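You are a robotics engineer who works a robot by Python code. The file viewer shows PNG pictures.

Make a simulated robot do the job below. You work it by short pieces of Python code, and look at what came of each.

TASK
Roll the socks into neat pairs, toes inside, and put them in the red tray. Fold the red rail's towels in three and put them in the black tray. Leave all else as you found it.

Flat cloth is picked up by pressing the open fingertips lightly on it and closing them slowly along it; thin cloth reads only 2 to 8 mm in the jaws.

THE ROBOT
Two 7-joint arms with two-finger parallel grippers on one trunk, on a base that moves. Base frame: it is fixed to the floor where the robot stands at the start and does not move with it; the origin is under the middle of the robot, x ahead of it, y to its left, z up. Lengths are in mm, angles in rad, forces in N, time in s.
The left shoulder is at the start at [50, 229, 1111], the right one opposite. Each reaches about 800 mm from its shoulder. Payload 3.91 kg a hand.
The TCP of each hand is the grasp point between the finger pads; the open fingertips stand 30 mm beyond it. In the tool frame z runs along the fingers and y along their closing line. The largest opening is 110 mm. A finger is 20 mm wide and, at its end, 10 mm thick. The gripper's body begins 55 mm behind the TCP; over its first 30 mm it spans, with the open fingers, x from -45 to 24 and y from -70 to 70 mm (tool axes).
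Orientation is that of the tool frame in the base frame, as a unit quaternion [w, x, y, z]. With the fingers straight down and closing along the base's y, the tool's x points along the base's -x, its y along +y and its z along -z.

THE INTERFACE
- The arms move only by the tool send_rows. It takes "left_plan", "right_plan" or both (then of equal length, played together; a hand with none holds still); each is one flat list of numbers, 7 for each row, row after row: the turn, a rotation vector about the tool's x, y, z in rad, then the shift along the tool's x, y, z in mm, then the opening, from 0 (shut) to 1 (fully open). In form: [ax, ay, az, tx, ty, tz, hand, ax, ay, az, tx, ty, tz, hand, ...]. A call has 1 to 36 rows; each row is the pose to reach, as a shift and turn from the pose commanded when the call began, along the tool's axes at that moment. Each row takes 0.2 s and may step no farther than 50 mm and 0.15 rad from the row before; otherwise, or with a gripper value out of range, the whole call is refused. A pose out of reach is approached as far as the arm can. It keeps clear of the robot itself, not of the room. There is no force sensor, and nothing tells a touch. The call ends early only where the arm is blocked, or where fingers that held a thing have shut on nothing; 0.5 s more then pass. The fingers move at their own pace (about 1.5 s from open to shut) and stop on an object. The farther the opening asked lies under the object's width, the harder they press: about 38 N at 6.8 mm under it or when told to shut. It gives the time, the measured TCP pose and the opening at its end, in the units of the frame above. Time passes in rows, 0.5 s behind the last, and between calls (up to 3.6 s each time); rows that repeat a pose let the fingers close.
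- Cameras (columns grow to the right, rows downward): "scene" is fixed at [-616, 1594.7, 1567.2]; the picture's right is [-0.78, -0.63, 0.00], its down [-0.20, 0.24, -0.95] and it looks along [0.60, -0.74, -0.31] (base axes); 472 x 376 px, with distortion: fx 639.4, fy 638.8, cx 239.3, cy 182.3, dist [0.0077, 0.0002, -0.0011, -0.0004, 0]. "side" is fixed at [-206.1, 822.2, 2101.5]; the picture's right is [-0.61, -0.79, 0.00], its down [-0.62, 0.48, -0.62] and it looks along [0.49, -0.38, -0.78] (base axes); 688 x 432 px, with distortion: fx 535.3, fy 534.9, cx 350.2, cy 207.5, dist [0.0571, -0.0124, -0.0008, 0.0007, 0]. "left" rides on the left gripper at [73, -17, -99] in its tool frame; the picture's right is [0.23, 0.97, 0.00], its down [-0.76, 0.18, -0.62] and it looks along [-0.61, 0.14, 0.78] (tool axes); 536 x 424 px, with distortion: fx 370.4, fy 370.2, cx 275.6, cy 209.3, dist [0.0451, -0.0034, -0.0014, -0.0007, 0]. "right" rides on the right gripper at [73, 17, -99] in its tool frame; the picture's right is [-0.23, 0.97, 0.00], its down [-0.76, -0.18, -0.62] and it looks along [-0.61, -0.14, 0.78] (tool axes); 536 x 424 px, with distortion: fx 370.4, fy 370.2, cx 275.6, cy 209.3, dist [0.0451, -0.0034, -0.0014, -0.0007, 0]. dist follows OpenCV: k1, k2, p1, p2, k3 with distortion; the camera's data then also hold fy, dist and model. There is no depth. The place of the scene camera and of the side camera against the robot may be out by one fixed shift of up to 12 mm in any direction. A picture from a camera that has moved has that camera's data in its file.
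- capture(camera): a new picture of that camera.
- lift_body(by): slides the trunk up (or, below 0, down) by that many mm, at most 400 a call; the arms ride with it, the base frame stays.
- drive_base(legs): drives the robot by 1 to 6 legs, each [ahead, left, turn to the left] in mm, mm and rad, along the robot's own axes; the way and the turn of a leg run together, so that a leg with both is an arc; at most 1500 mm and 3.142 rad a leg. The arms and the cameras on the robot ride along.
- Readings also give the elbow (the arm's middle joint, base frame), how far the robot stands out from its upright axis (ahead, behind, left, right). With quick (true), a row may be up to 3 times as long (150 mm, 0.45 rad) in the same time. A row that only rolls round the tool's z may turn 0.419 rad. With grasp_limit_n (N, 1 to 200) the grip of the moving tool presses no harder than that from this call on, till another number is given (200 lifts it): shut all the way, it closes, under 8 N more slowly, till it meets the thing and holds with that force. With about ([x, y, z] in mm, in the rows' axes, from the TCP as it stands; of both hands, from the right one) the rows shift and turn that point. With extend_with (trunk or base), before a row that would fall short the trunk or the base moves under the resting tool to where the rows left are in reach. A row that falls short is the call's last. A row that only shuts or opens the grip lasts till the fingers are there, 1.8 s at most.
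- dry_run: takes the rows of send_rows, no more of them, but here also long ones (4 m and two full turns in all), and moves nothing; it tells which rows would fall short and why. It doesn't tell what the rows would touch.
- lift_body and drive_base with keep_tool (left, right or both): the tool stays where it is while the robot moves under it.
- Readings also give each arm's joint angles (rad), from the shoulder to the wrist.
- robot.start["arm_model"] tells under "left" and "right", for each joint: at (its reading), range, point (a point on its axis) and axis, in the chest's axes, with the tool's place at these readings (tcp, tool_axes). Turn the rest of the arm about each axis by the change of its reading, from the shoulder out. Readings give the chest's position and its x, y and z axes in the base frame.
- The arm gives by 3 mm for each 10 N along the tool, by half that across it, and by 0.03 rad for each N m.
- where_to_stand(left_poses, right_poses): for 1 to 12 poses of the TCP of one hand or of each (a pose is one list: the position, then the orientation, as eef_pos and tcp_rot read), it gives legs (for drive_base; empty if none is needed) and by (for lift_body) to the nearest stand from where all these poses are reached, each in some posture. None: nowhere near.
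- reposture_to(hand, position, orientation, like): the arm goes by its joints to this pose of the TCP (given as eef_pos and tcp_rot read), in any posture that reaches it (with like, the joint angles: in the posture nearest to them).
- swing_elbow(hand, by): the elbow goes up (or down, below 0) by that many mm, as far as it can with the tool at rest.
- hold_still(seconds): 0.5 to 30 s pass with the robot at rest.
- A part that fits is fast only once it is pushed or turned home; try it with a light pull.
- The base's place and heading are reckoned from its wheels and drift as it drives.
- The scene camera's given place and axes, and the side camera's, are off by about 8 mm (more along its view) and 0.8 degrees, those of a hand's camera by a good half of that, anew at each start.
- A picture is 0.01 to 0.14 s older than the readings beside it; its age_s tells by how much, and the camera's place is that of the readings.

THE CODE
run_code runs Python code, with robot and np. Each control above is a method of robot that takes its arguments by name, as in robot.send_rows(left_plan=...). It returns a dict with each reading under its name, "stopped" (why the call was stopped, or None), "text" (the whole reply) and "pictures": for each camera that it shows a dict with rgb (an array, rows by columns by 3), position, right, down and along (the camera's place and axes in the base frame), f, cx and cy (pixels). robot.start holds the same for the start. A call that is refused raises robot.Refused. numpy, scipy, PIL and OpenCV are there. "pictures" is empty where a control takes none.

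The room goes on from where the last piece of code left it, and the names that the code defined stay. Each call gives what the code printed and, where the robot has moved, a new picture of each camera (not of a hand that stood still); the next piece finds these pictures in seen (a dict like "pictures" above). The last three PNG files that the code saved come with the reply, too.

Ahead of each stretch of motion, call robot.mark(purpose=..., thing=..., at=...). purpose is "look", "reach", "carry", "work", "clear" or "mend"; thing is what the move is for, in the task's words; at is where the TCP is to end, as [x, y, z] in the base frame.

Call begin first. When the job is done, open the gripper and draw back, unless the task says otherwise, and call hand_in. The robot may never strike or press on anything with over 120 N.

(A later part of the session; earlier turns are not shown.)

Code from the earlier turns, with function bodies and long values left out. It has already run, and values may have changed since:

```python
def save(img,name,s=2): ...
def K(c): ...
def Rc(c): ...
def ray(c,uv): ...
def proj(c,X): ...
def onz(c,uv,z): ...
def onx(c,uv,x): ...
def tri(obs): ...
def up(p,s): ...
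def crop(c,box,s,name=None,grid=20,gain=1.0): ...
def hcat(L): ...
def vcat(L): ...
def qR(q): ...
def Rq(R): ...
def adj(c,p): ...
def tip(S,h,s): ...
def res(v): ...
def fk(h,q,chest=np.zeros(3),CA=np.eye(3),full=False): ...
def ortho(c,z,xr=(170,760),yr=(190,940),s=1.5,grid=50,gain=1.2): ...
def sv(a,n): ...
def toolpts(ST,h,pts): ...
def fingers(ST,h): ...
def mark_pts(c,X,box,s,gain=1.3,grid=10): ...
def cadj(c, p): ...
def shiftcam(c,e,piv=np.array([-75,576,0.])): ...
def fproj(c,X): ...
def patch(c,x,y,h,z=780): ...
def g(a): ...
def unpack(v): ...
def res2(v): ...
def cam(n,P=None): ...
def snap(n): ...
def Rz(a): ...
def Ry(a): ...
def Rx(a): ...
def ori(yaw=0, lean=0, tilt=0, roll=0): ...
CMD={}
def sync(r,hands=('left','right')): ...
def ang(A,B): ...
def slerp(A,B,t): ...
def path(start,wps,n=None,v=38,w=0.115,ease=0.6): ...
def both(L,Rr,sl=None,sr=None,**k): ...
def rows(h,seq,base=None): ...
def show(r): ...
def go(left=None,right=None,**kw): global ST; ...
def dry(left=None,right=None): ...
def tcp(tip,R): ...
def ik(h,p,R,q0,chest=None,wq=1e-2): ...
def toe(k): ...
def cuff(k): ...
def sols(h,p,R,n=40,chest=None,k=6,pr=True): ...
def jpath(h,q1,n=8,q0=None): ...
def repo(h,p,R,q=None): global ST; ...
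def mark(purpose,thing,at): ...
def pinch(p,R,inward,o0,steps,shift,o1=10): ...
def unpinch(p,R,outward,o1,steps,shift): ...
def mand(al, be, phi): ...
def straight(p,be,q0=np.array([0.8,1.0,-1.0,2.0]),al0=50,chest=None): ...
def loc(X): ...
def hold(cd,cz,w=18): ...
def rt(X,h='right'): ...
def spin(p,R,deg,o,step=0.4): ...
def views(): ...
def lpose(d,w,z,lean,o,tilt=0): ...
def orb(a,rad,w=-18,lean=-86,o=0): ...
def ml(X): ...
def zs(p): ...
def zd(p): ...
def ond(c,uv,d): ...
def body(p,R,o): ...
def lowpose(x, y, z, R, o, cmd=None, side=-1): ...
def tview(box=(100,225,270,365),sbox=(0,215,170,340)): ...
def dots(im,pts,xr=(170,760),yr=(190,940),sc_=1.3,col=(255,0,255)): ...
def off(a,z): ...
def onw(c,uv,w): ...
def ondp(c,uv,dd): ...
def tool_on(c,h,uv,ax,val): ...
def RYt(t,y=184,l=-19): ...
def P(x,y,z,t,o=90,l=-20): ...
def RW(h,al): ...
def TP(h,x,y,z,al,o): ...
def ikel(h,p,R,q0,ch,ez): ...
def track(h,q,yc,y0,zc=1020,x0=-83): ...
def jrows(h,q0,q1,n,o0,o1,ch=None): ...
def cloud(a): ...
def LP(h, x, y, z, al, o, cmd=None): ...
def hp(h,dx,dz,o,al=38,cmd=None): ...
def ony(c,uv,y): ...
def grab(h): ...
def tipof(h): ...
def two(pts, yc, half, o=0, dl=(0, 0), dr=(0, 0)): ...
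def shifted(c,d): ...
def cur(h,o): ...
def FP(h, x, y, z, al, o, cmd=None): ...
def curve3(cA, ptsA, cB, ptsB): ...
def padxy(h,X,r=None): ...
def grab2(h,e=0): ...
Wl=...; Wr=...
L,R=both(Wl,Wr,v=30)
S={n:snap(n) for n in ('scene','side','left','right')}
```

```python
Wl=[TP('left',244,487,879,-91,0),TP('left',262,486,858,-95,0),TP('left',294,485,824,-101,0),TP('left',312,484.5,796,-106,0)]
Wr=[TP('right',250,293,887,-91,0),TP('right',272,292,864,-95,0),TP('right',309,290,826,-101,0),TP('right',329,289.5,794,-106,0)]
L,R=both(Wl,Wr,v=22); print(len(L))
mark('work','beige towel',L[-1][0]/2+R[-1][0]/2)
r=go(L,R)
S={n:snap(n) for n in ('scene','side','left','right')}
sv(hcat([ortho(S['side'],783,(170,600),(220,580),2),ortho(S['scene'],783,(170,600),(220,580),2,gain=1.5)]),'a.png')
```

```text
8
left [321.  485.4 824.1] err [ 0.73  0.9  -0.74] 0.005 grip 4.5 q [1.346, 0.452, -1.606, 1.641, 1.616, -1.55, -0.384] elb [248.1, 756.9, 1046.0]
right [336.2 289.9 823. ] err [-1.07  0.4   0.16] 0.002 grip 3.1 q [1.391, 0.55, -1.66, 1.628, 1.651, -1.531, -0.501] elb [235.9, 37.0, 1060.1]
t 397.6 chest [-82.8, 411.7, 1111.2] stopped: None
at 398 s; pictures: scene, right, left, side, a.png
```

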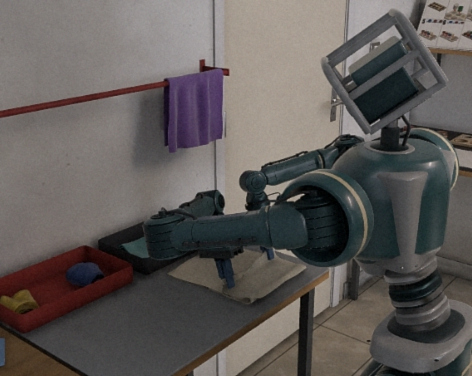

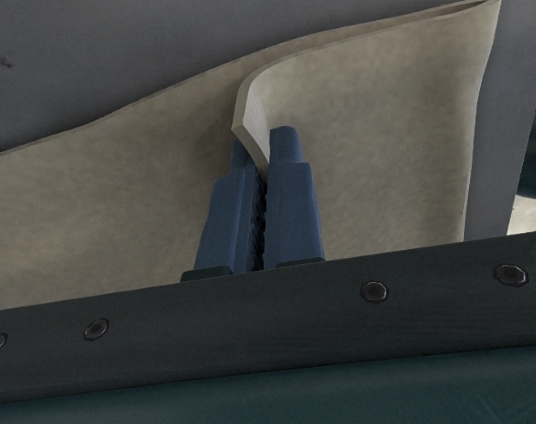

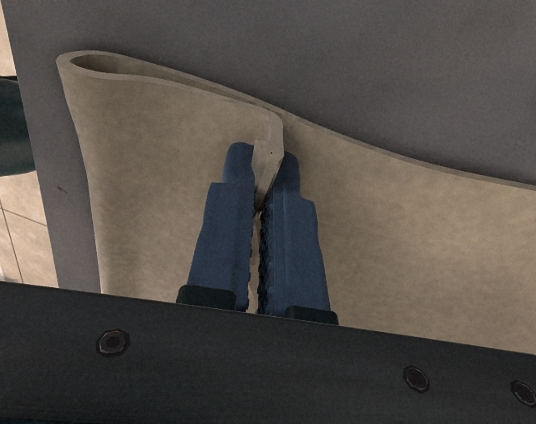

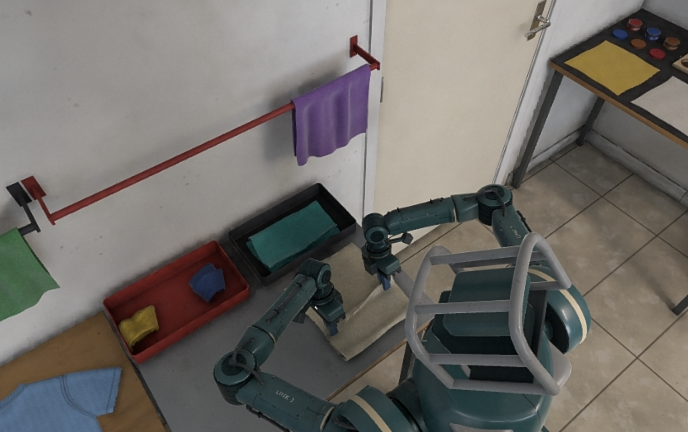

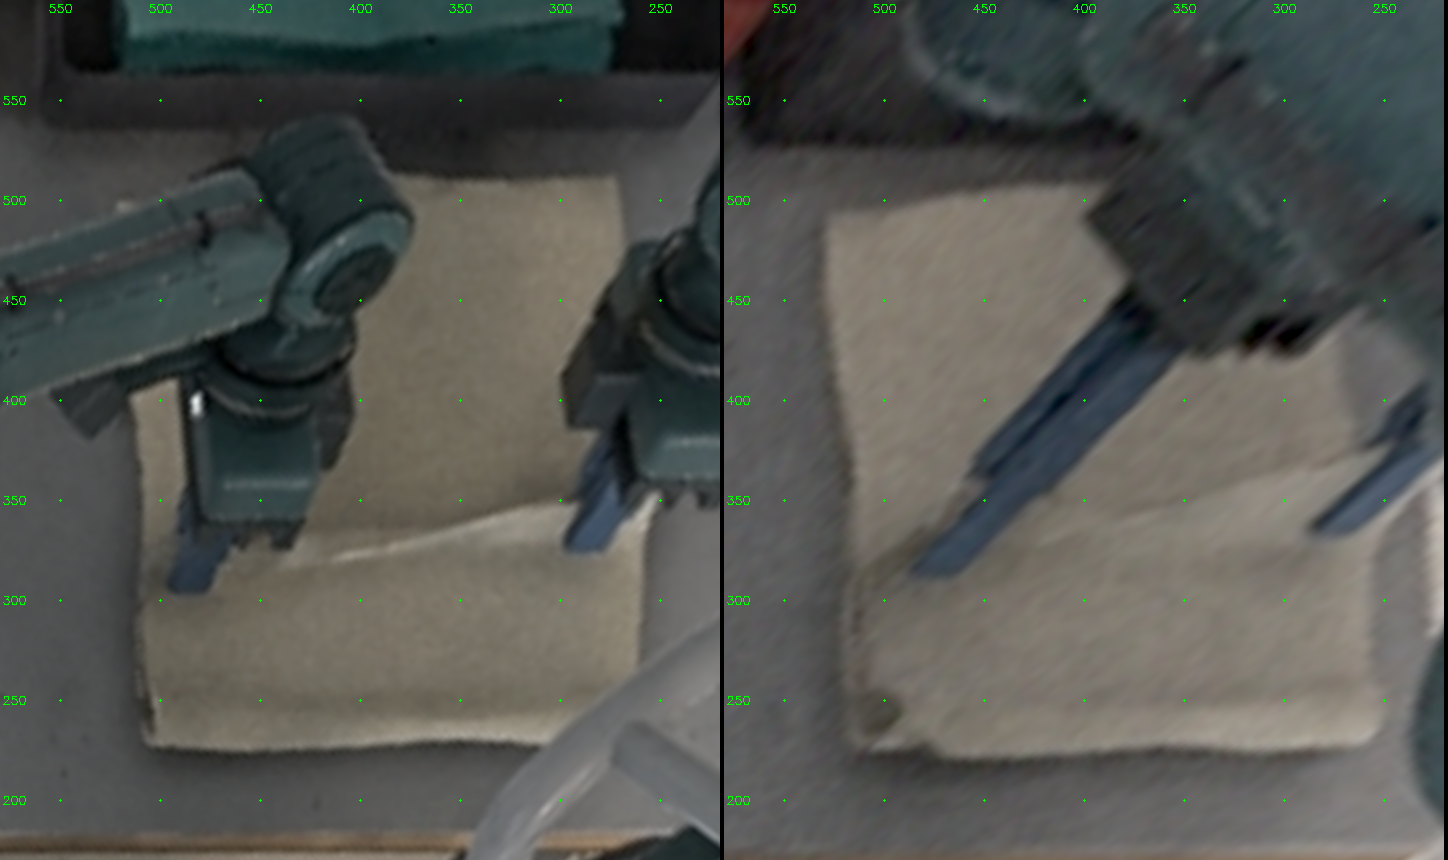

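```python
L0=[cur('left',24)]; R0=[cur('right',24)]
Wl=[TP('left',320,484.5,817,-104,34),TP('left',392,488,840,-98,34),TP('left',486,493,804,-90,34)]
Wr=[TP('right',337,289.5,814,-104,34),TP('right',402,288,838,-98,34),TP('right',490,287,802,-90,34)]
L,R=both(Wl,Wr,sl=L0[0],sr=R0[0],v=28); print(len(L))
mark('clear','beige towel',L0[-1][0]/2+R0[-1][0]/2)
r=go(L0,R0,grasp_limit_n=200)
mark('reach','beige towel',L[-1][0]/2+R[-1][0]/2)
r=go(L,R)
S={n:snap(n) for n in ('scene','side','left','right')}
sv(hcat([ortho(S['left'],784,(400,560),(420,560),4,grid=20,gain=1.2),ortho(S['right'],781.5,(400,560),(230,370),4,grid=20,gain=1.2)]),'a.png')
sv(hcat([ortho(S['side'],783,(170,600),(220,580),2),ortho(S['scene'],783,(170,600),(220,580),2,gain=1.5)]),'b.png')
```

```text
8
left [321.1 485.4 823.9] err [ 0.83  0.9  -0.94] 0.004 grip 23.8 q [1.347, 0.447, -1.607, 1.634, 1.62, -1.557, -0.382] elb [249.0, 755.9, 1047.1]
right [336.2 289.7 823. ] err [-1.07  0.2   0.16] 0.002 grip 24.1 q [1.391, 0.55, -1.66, 1.63, 1.651, -1.531, -0.501] elb [236.0, 35.9, 1060.0]
t 398.1 chest [-82.6, 411.6, 1111.2] stopped: None
left [487.4 494.6 833.7] err [ 1.4  1.6 -0.3] 0.004 grip 33.6 q [1.417, 0.251, -1.592, 1.056, 1.471, -1.45, -0.756] elb [268.9, 697.0, 1063.1]
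right [489.4 286.8 831.4] err [-0.6 -0.2 -0.6] 0.003 grip 33.9 q [1.44, 0.342, -1.644, 1.098, 1.517, -1.414, -0.808] elb [262.0, 97.1, 1070.1]
t 400.2 chest [-82.9, 411.5, 1110.6] stopped: None
at 400 s; pictures: scene, right, left, side, a.png, b.png
```

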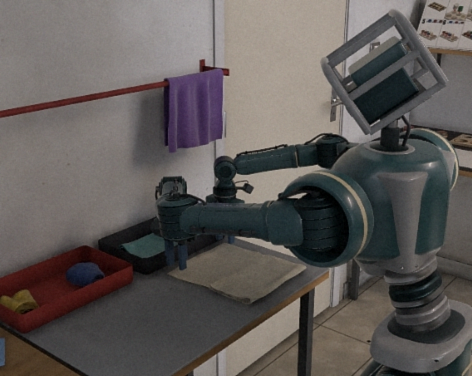

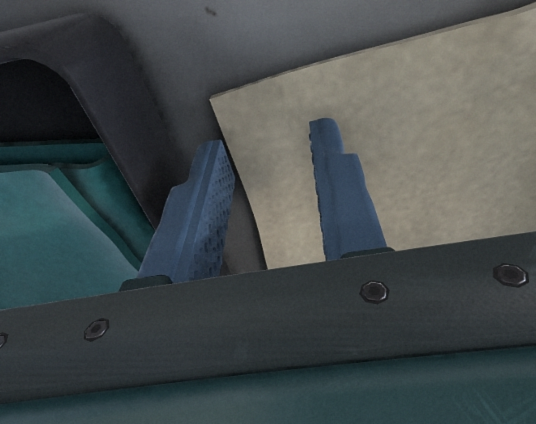

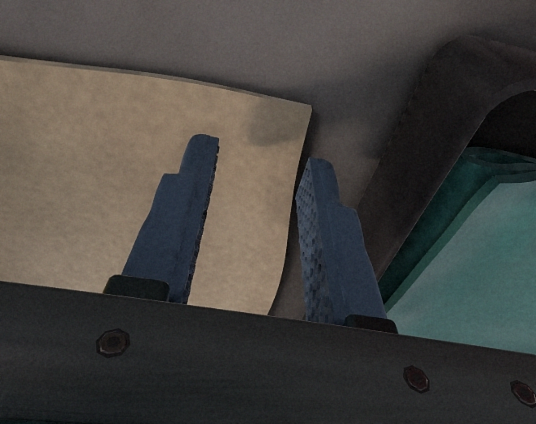

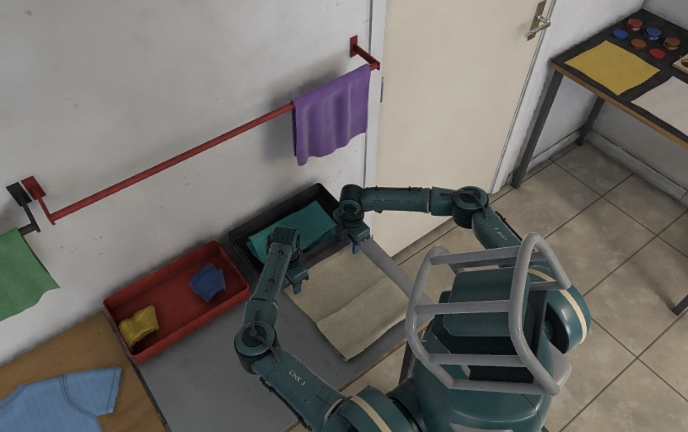

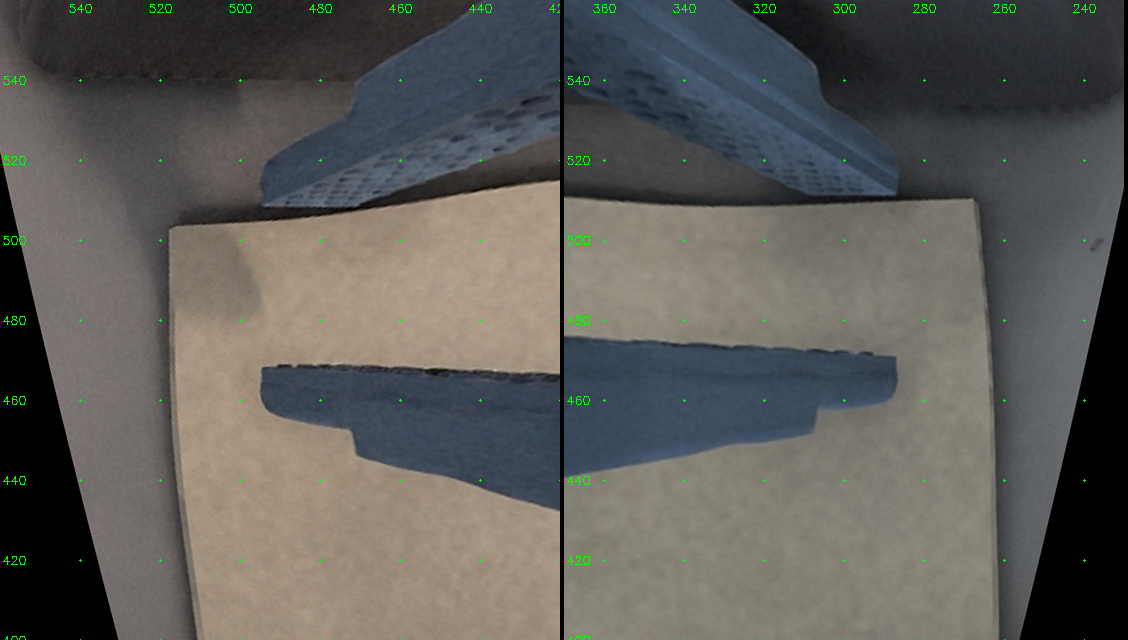

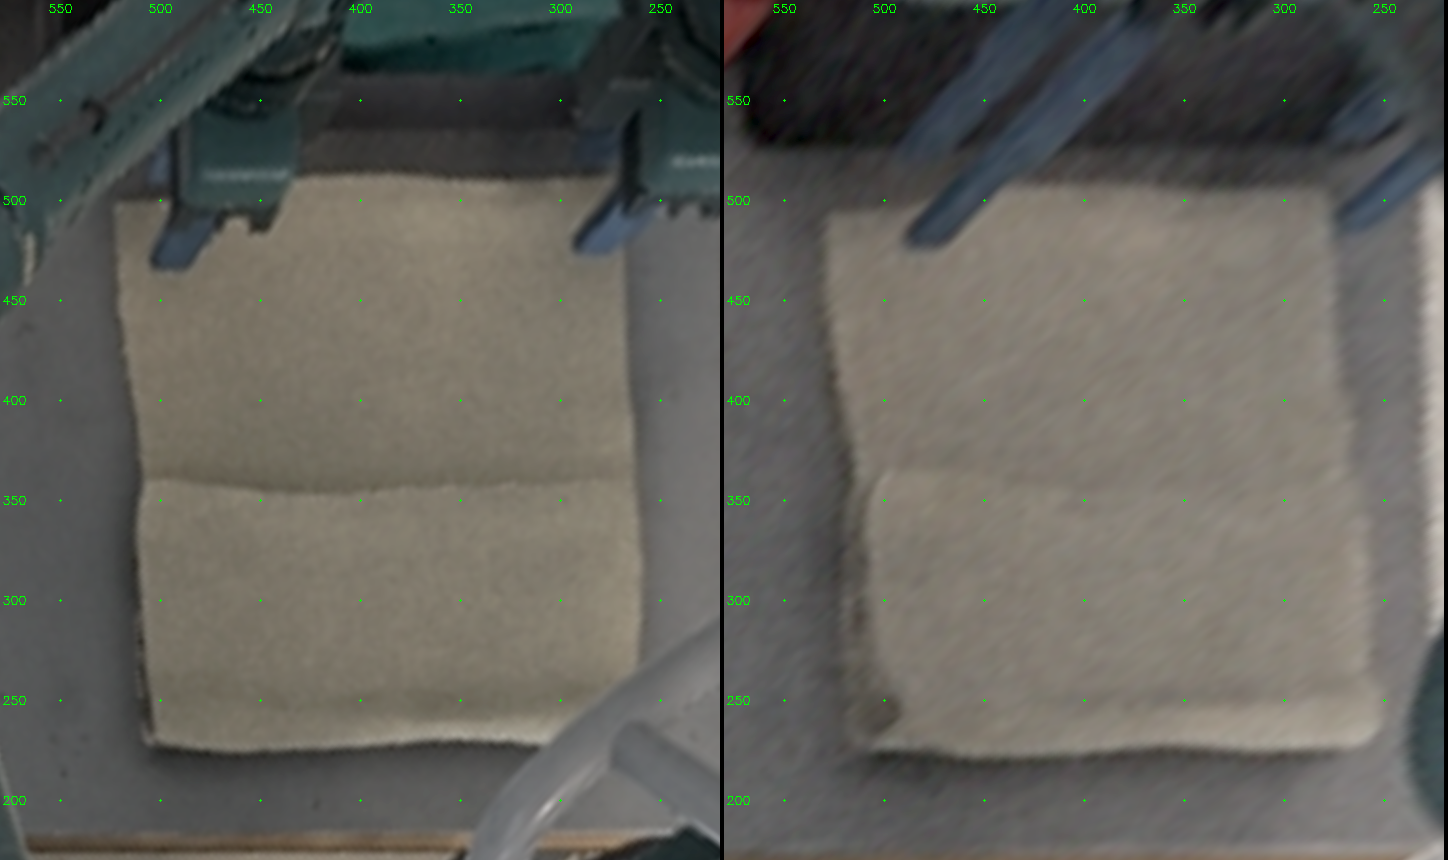

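```python
L=[TP('left',484,495,790,-90,34),TP('left',484,495,782.5,-90,34),TP('left',484,495,782.5,-90,33)]
R=[TP('right',489.5,286.5,787,-90,34),TP('right',489.5,286.5,779.5,-90,34),TP('right',489.5,286.5,779.5,-90,33)]
mark('reach','beige towel',L[-1][0]/2+R[-1][0]/2)
r=go(L[:2],R[:2])
e=[r[h+'_eef_pos'][2]-CMD[h][0][2] for h in ('left','right')]
if min(e)>0.9 and max(e)<4.5:
    L=[TP('left',484,495,782.5,-90,o) for o in (28,21,13,0,0)]
    R=[TP('right',489.5,286.5,779.5,-90,o) for o in (28,21,13,0,0)]
    mark('work','beige towel',L[-1][0]/2+R[-1][0]/2)
    r=go(L,R,grasp_limit_n=20)
S={n:snap(n) for n in ('scene','side','left','right')}
sv(hcat([crop(S['left'],(150,70,390,250),3,grid=20,gain=1.3),crop(S['right'],(150,50,390,230),3,grid=20,gain=1.3)]),'c.png')
sv(hcat([ortho(S['side'],783,(170,600),(220,580),2),ortho(S['scene'],783,(170,600),(220,580),2,gain=1.5)]),'b.png')
```

```text
left [485.9 496.1 815. ] err [1.9 1.1 2.5] 0.002 grip 33.6 q [1.382, 0.248, -1.599, 1.044, 1.449, -1.417, -0.761] elb [268.2, 696.0, 1053.0]
right [488.7 286.5 811.3] err [-0.8  0.   1.8] 0.002 grip 33.9 q [1.403, 0.33, -1.649, 1.072, 1.496, -1.382, -0.819] elb [262.1, 99.9, 1059.0]
t 401.0 chest [-83.6, 411.5, 1110.4] stopped: None
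left [485.3 495.8 815.3] err [1.3 0.8 2.8] 0.004 grip 5.2 q [1.382, 0.253, -1.595, 1.054, 1.443, -1.417, -0.754] elb [267.8, 698.1, 1053.0]
right [488.7 287.3 811.5] err [-0.8  0.8  2. ] 0.006 grip 3.5 q [1.403, 0.335, -1.644, 1.08, 1.494, -1.379, -0.815] elb [261.1, 99.0, 1059.0]
t 404.2 chest [-83.5, 411.4, 1110.2] stopped: None
at 404 s; pictures: scene, right, left, side, c.png, b.png
```

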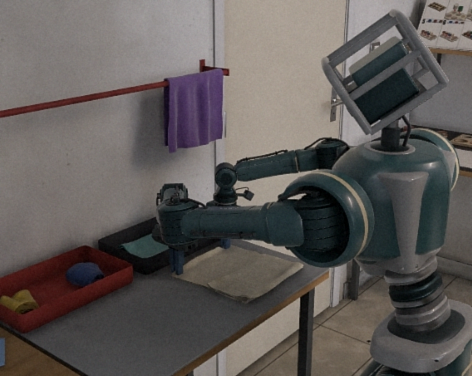

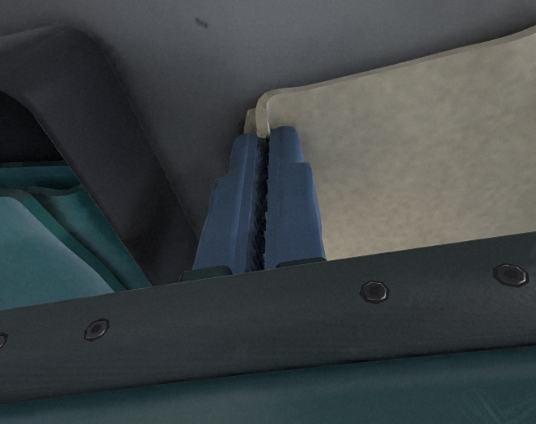

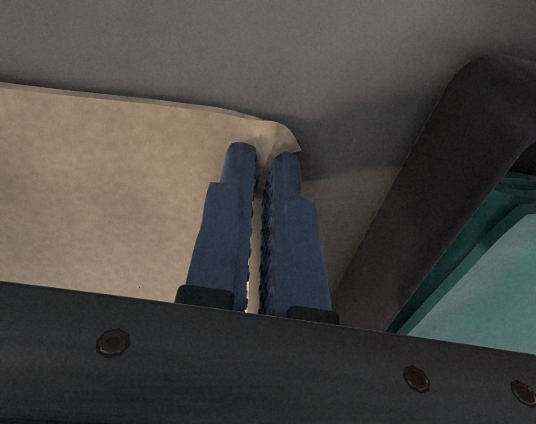

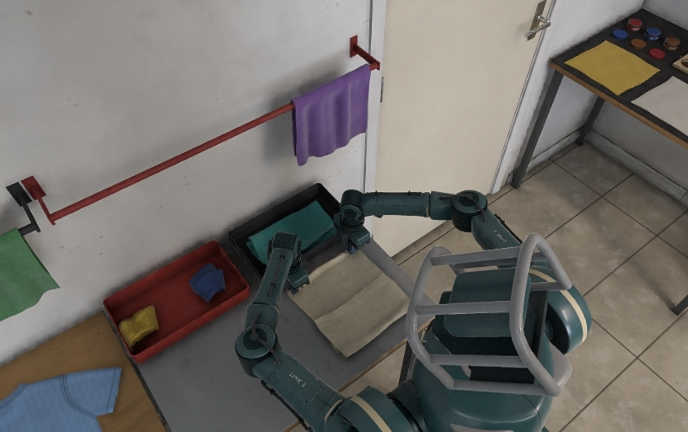

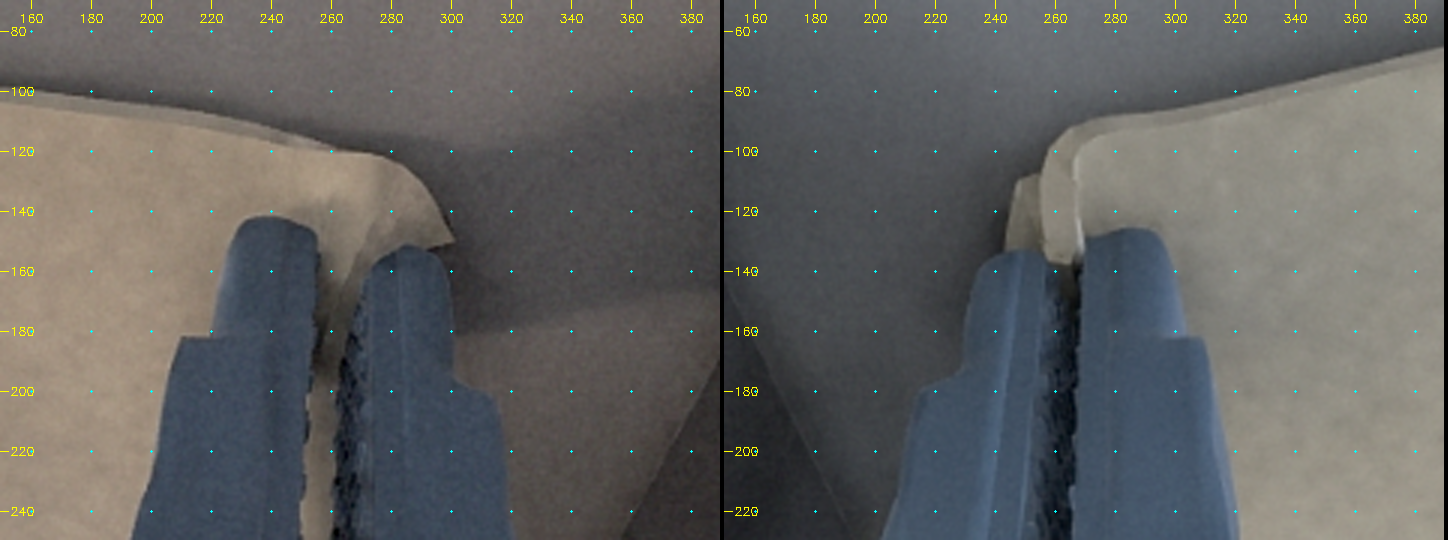

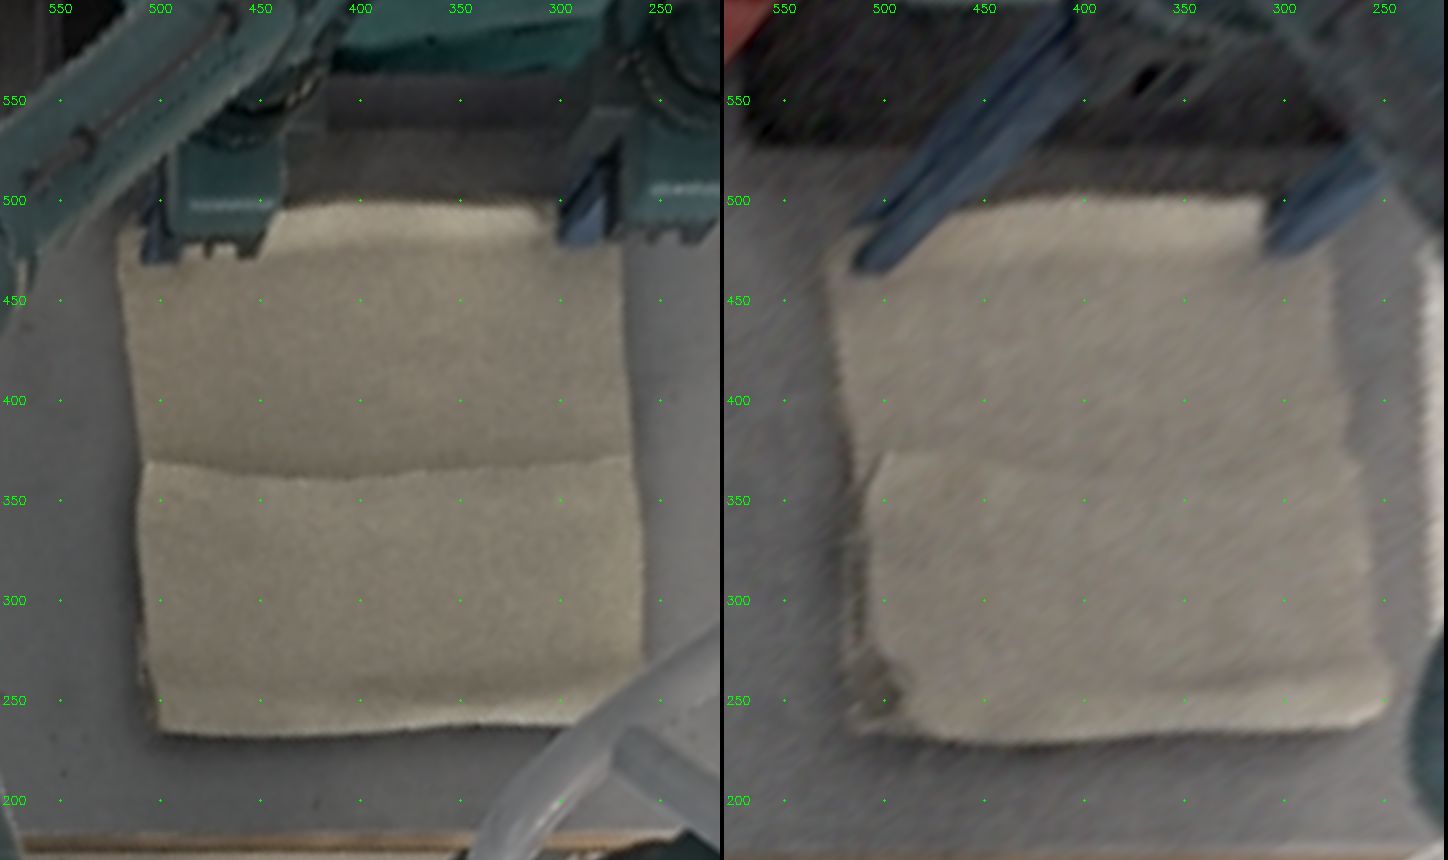

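```python
def arc(x0,x1,z1,n=6):
    xc=(x0+x1)/2-4; r=(x0-x1)/2
    return [(x0-9,813,-90),(xc+r*0.66,783+r*0.72,-88),(xc+2,783+r*0.96,-84),(xc-r*0.58,783+r*0.77,-79),(x1+9,823,-76),(x1,z1,-75)]
Wl=[TP('left',x,495-9*i/5,z+2,a,0) for i,(x,z,a) in enumerate(arc(484,279,801))]
Wr=[TP('right',x,286.5-8*i/5,z,a,0) for i,(x,z,a) in enumerate(arc(489.5,282,801))]
L,R=both(Wl,Wr,v=25); print(len(L))
mark('work','beige towel',L[-1][0]/2+R[-1][0]/2)
r=go(L,R)
S={n:snap(n) for n in ('scene','side','left','right')}
sv(hcat([ortho(S['side'],788,(170,450),(220,580),2),ortho(S['scene'],788,(170,450),(220,580),2,gain=1.5)]),'b.png')
sv(vcat([crop(S['left'],(100,40,480,220),3,grid=20,gain=1.3),crop(S['right'],(40,30,420,210),3,grid=20,gain=1.3)]),'c.png')
```

```text
14
left [271.9 486.8 832.1] err [0.66 0.8  0.12] 0.005 grip 5.2 q [1.381, 0.548, -1.738, 2.199, 1.021, -1.487, 0.143] elb [237.0, 783.9, 1055.8]
right [273.4 279.3 830. ] err [-0.84  0.8   0.02] 0.001 grip 3.1 q [1.41, 0.75, -1.784, 2.274, 1.005, -1.408, 0.033] elb [201.8, -15.1, 1069.0]
t 407.4 chest [-83.2, 411.5, 1111.6] stopped: None
at 407 s; pictures: scene, right, left, side, b.png, c.png
```

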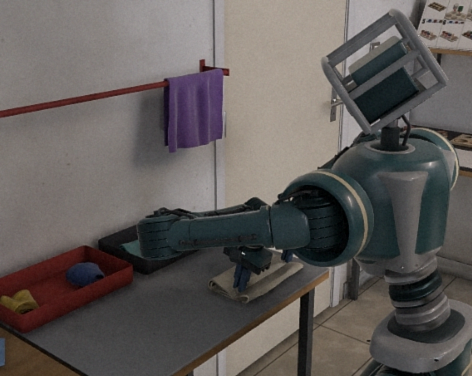

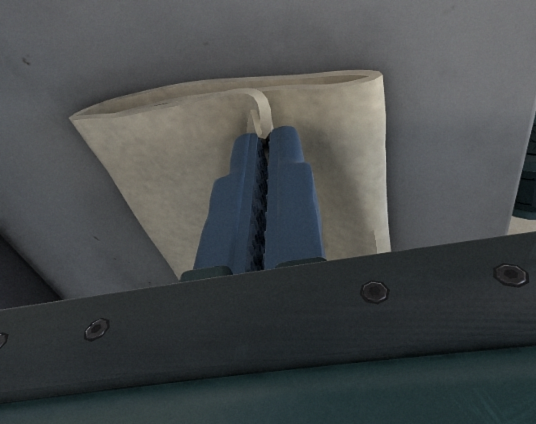

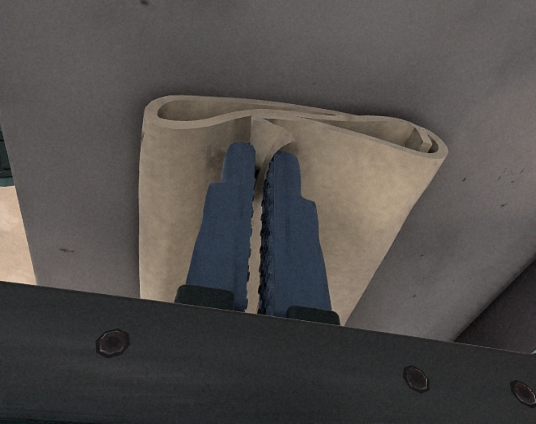

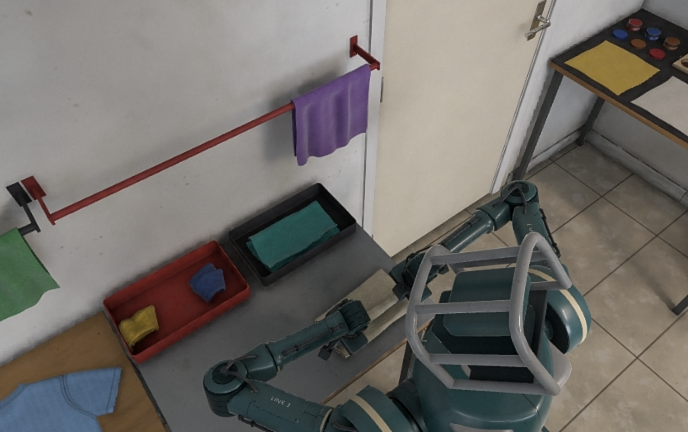

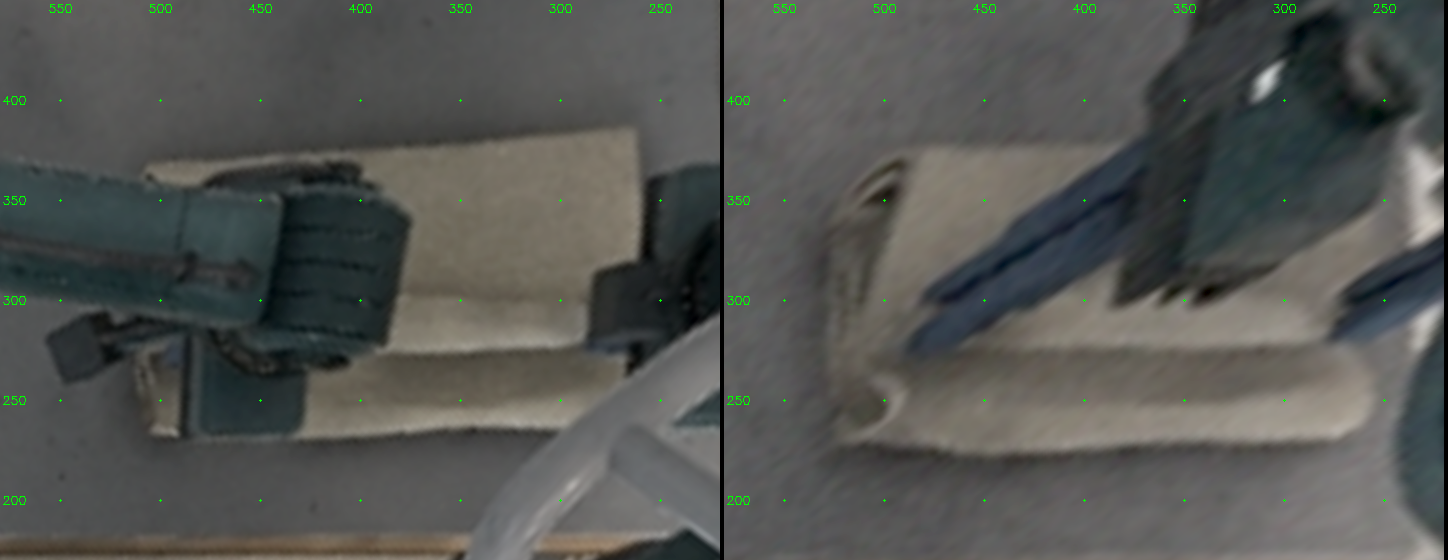

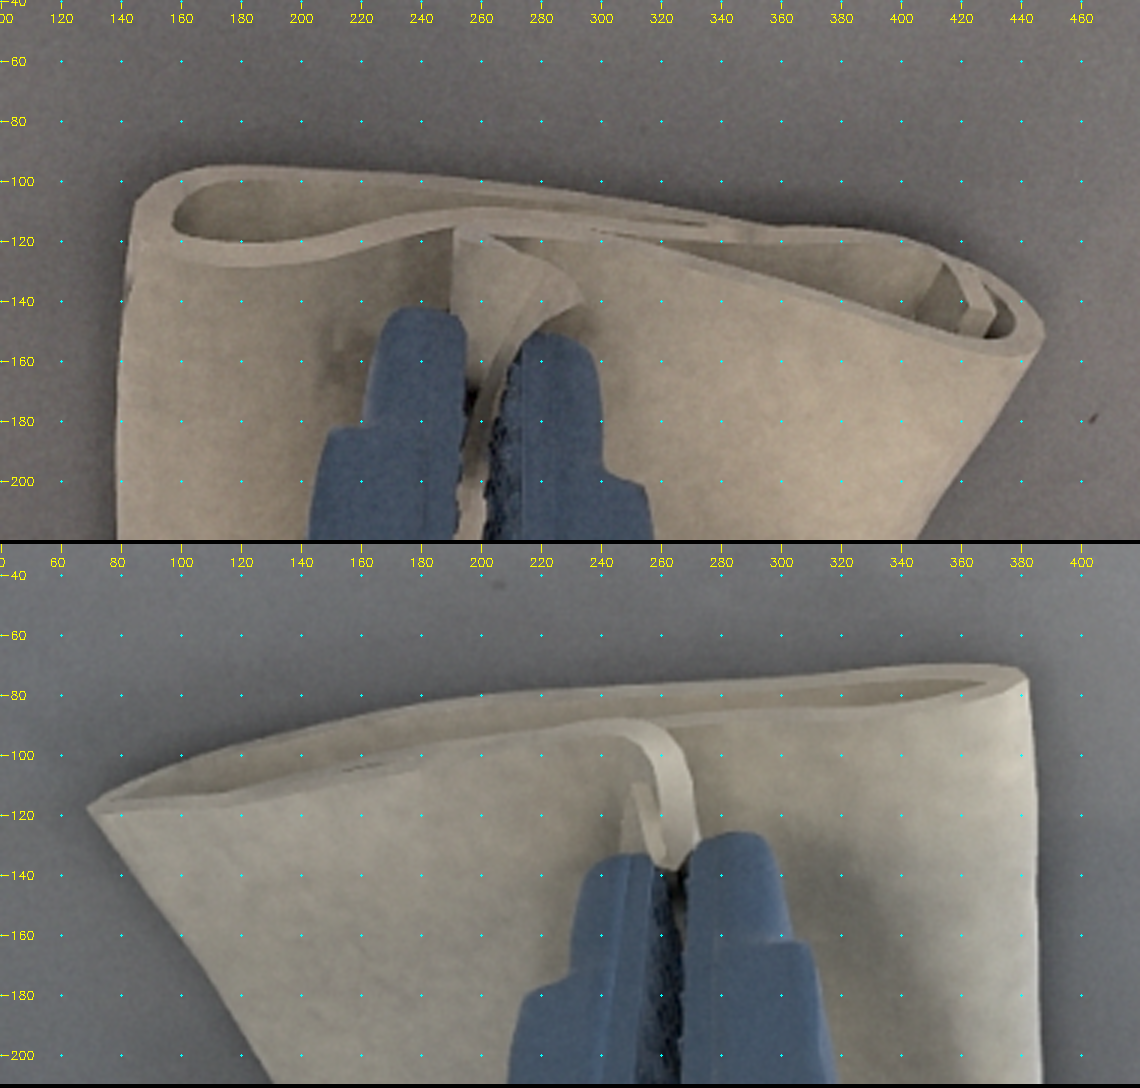

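```python
L0=[TP('left',288,487,802,-75,0),TP('left',289,487,802,-75,0)]; R0=[TP('right',280,278.5,800,-75,0),TP('right',279,278.5,800,-75,0)]
mark('work','beige towel',L0[-1][0]/2+R0[-1][0]/2)
r=go(L0[:1],R0[:1])
L0=[cur('left',32)]; R0=[cur('right',32)]
L=[TP('left',280,486,815,-80,50),TP('left',271,485,827,-85,62),TP('left',266,484,830,-87,64)]
R=[TP('right',274,280,813,-80,50),TP('right',269,281,825,-85,62),TP('right',266,282,828,-87,64)]
mark('clear','beige towel',L[-1][0]/2+R[-1][0]/2)
r=go(L0+L,R0+R,grasp_limit_n=200)
S={n:snap(n) for n in ('scene','side','left','right')}
sv(hcat([ortho(S['left'],796,(200,410),(410,530),4,grid=20,gain=1.2),ortho(S['right'],793,(200,410),(235,355),4,grid=20,gain=1.2)]),'a.png')
sv(hcat([ortho(S['side'],788,(170,450),(220,580),2),ortho(S['scene'],788,(170,450),(220,580),2,gain=1.5)]),'b.png')
```

```text
left [281.7 487.2 830.5] err [ 1.46  0.2  -0.48] 0.005 grip 5.2 q [1.382, 0.552, -1.735, 2.166, 1.028, -1.471, 0.112] elb [237.1, 784.9, 1056.9]
right [271.7 278.5 829. ] err [-0.54  0.    0.02] 0.005 grip 3.1 q [1.407, 0.754, -1.785, 2.281, 1.0, -1.407, 0.035] elb [201.1, -15.8, 1068.3]
t 408.1 chest [-83.0, 411.5, 1111.5] stopped: None
left [265.6 484.7 860.4] err [1.17 0.7  0.44] 0.003 grip 64.0 q [1.429, 0.548, -1.642, 2.122, 1.337, -1.515, 0.019] elb [240.0, 784.0, 1071.9]
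right [263.6 282.2 858.1] err [-0.83  0.2   0.14] 0.004 grip 64.4 q [1.468, 0.738, -1.695, 2.208, 1.34, -1.461, -0.084] elb [207.2, -12.0, 1083.9]
t 414.2 chest [-83.1, 411.6, 1111.9] stopped: None
at 414 s; pictures: scene, right, left, side, a.png, b.png
```

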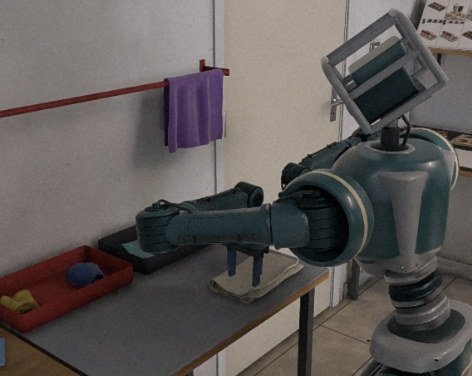

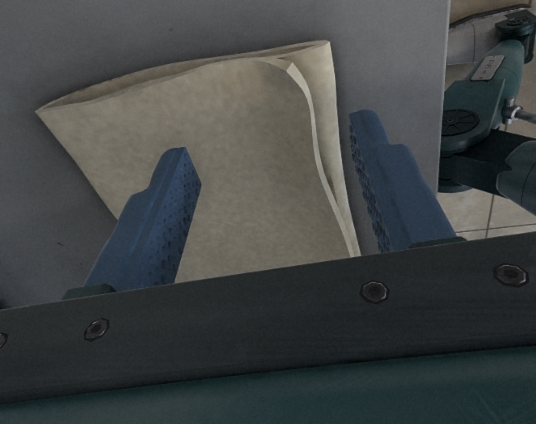

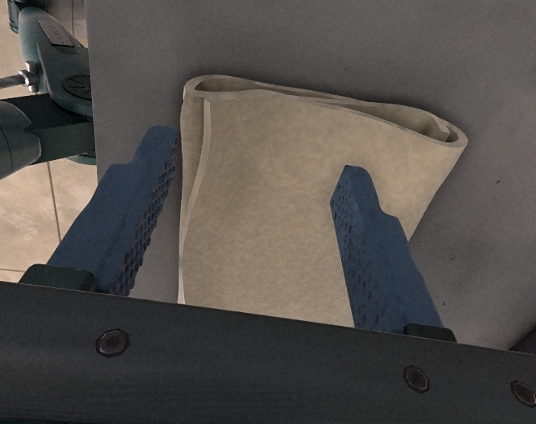

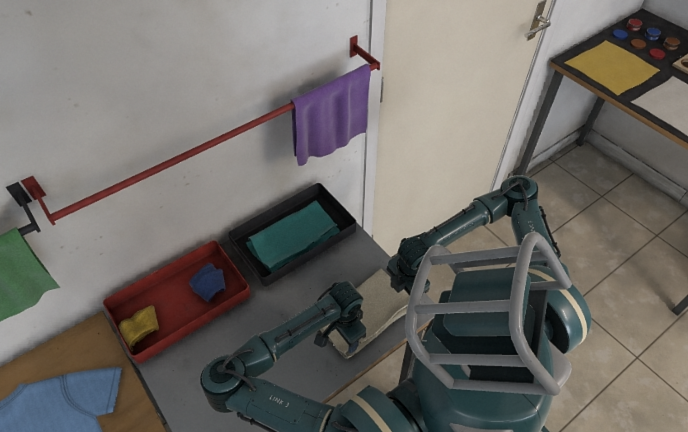

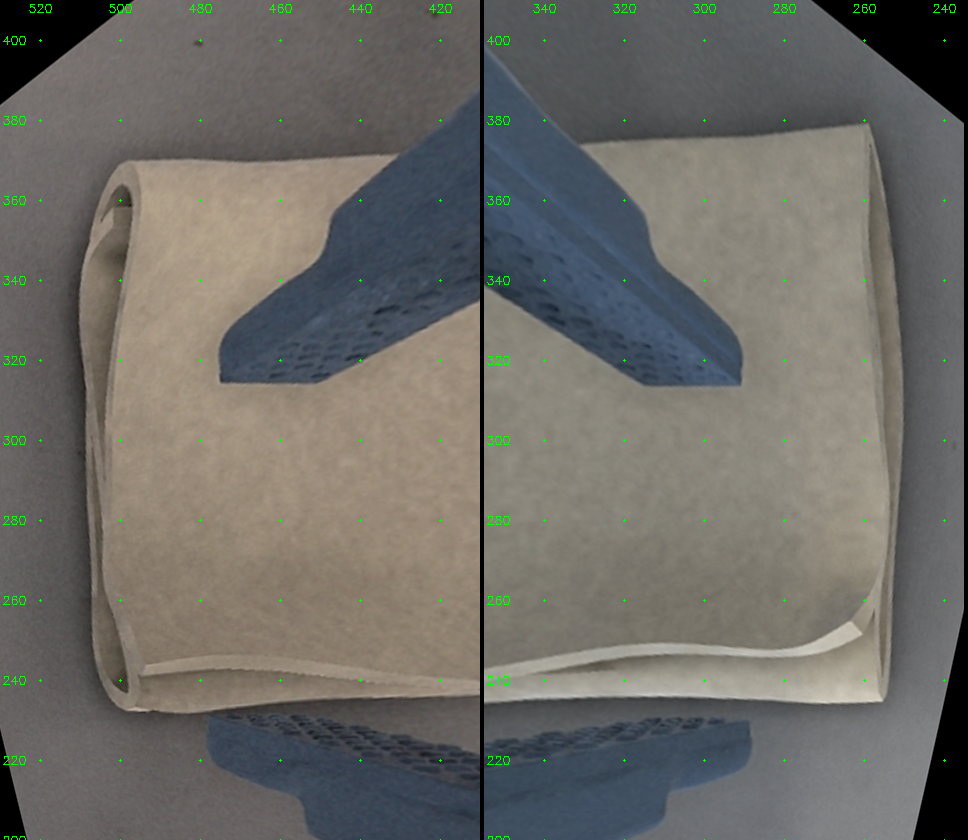

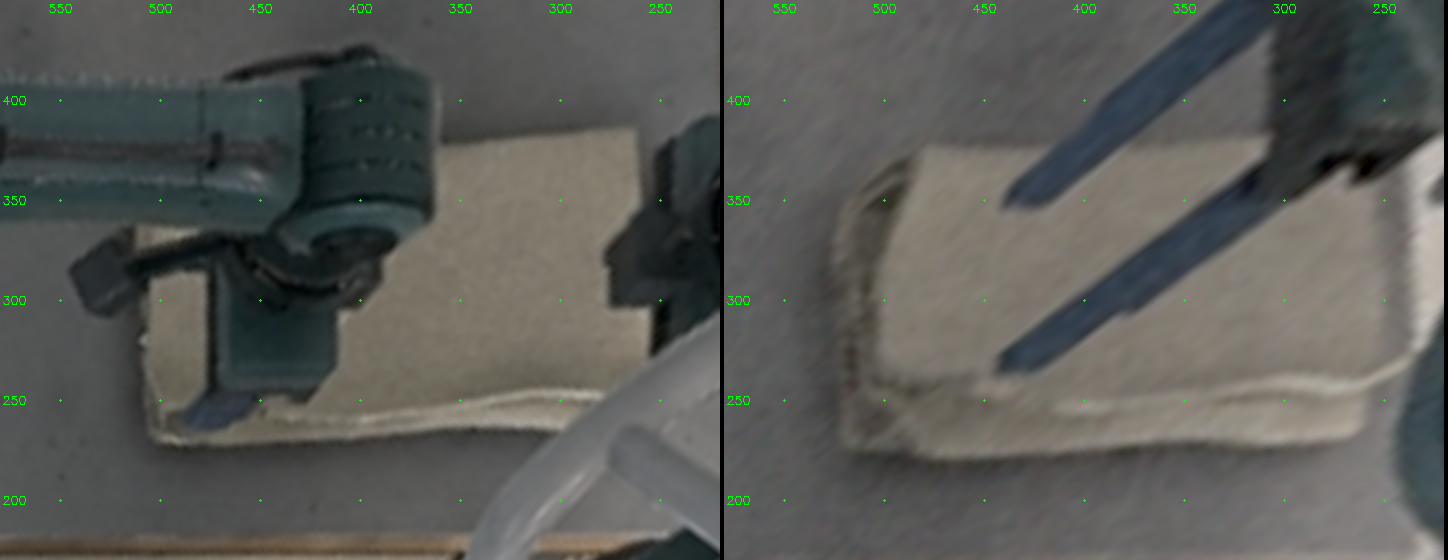

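```python
xl,yl,xr,yr=278,483,280,280
Wl=[FP('left',xl+5,yl,808,-85,58),FP('left',xl,yl,788.5,-82,54)]
Wr=[FP('right',xr+5,yr,805,-85,58),FP('right',xr,yr,787.3,-82,54)]
L,R=both(Wl,Wr,n=4)
mark('reach','beige towel',L[-1][0]/2+R[-1][0]/2)
r=go(L,R)
e=[r[h+'_eef_pos'][2]-CMD[h][0][2] for h in ('left','right')]
if max(e)<4:
    seq=[(48,-82),(41,-81),(34,-80),(27,-78.5),(20,-77),(14,-76)]
    L=[FP('left',xl,yl,787.5,a,o) for o,a in seq]+[FP('left',xl,yl,787.5,-76,12,0)]*2
    R=[FP('right',xr,yr,786,a,o) for o,a in seq]+[FP('right',xr,yr,786,-76,12,0)]*2
    mark('work','beige towel',L[-1][0]/2+R[-1][0]/2)
    r=go(L,R,grasp_limit_n=18)
S={n:snap(n) for n in ('left','right')}
sv(vcat([crop(S['left'],(150,70,510,260),3,grid=20,gain=1.2),crop(S['right'],(20,50,380,240),3,grid=20,gain=1.2)]),'c.png')
```

```text
left [249.  483.7 815.7] err [1.91 0.7  1.25] 0.005 grip 53.2 q [1.344, 0.536, -1.742, 2.182, 1.1, -1.47, 0.133] elb [236.9, 780.9, 1044.9]
right [248.5 280.  814.1] err [-0.59  0.    0.85] 0.003 grip 55.6 q [1.388, 0.747, -1.801, 2.269, 1.093, -1.388, 0.021] elb [202.0, -15.1, 1062.0]
t 415.5 chest [-83.2, 411.3, 1110.7] stopped: None
left [265.7 483.  816.5] err [0.78 0.   1.34] 0.012 grip 16.4 q [1.36, 0.531, -1.777, 2.189, 0.984, -1.461, 0.164] elb [237.9, 780.0, 1050.1]
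right [266.  280.5 815.3] err [-0.92  0.5   1.64] 0.005 grip 18.2 q [1.382, 0.744, -1.812, 2.269, 0.976, -1.386, 0.047] elb [202.0, -14.1, 1061.8]
t 417.6 chest [-83.2, 411.4, 1111.5] stopped: None
at 418 s; pictures: scene, right, left, side, c.png
```

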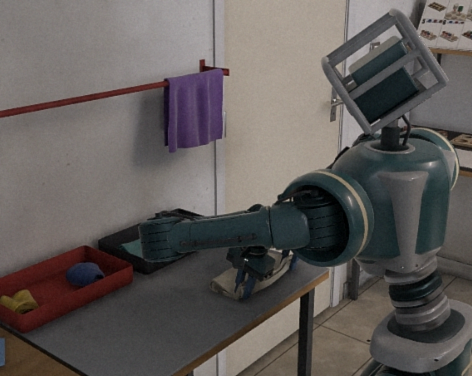

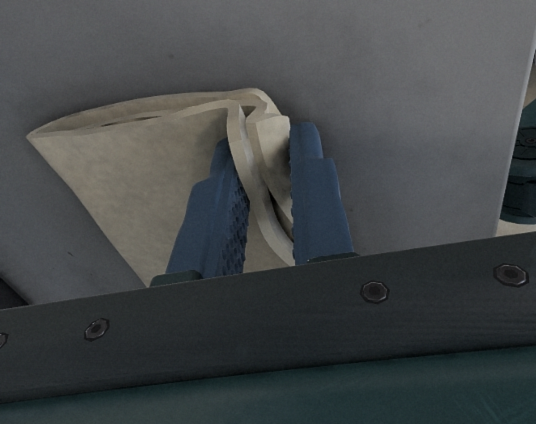

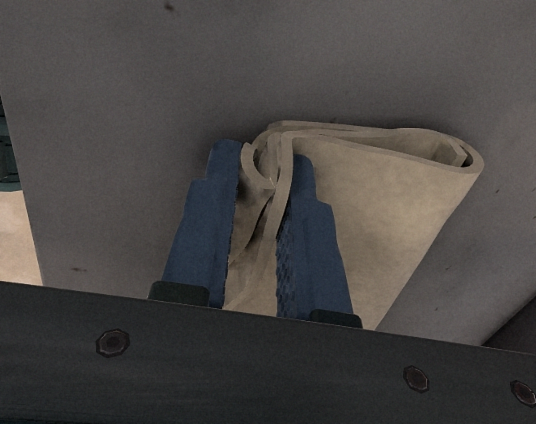

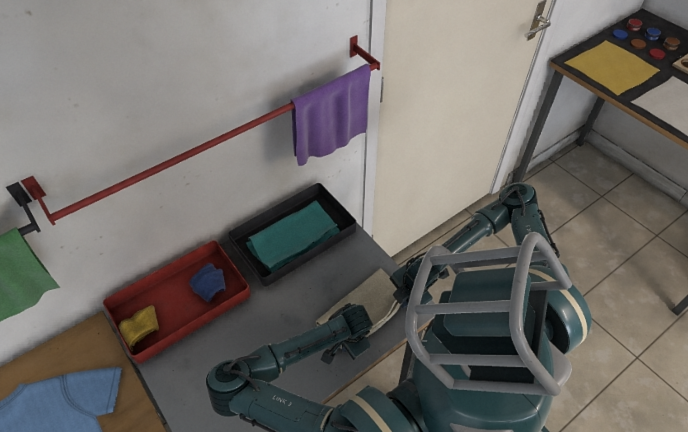

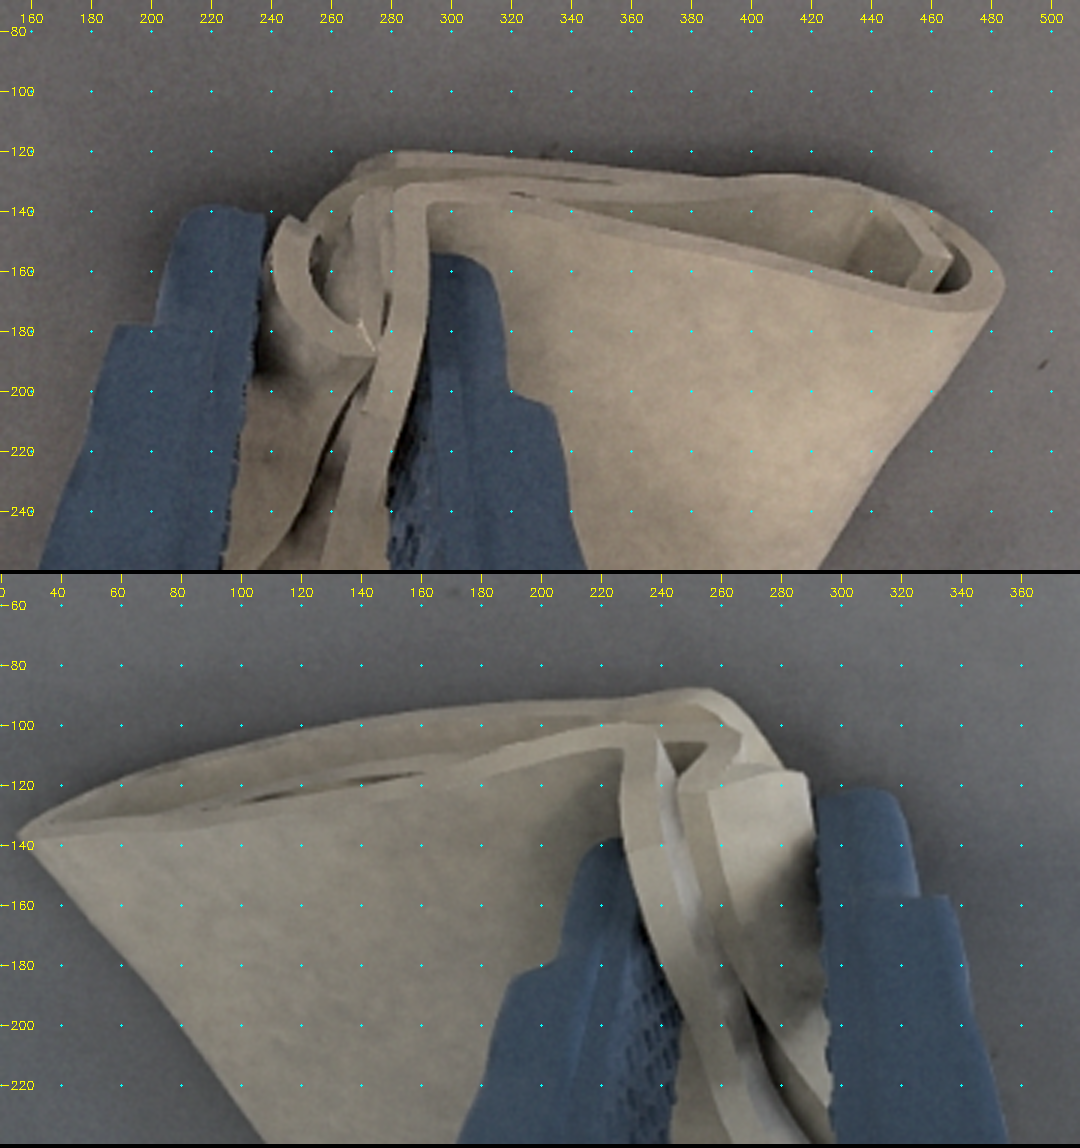

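```python
pts=[(278,830,-74),(302,892,-68),(375,942,-58),(480,961,-46),(570,960,-38),(622,949,-32),(666,938,-28),(697,930,-27)]
sh=[0.05,0.2,0.5,0.85,1,1,1,1]
Wl=[TP('left',x+2*s,483+15*s,z+1.5,a,0) for s,(x,z,a) in zip(sh,pts)]
Wr=[TP('right',x+1-2*s,280+15.5*s,z,a,0) for s,(x,z,a) in zip(sh,pts)]
L,R=both(Wl,Wr,v=31); print(len(L)); d=dry(L,R)
if 'every row' in d['text']:
    mark('carry','beige towel',L[-1][0]/2+R[-1][0]/2)
    r=go(L,R)
    S={n:snap(n) for n in ('scene','side','left','right')}
    sv(crop(S['scene'],(80,150,240,290),6,grid=10,gain=1.6),'b.png')
```

```text
18
every row is in reach
left [672.6 499.3 945.1] err [ 0.33  1.3  -0.02] 0.002 grip 9.4 q [1.468, 0.216, -1.672, 0.958, 0.508, -0.771, -0.274] elb [273.0, 686.9, 1079.0]
right [667.7 295.7 942.9] err [-1.57  0.2  -0.72] 0.006 grip 7.7 q [1.471, 0.291, -1.682, 1.03, 0.506, -0.763, -0.267] elb [267.1, 111.0, 1081.0]
t 422.3 chest [-83.1, 411.5, 1113.0] stopped: None
at 422 s; pictures: scene, right, left, side, b.png
```

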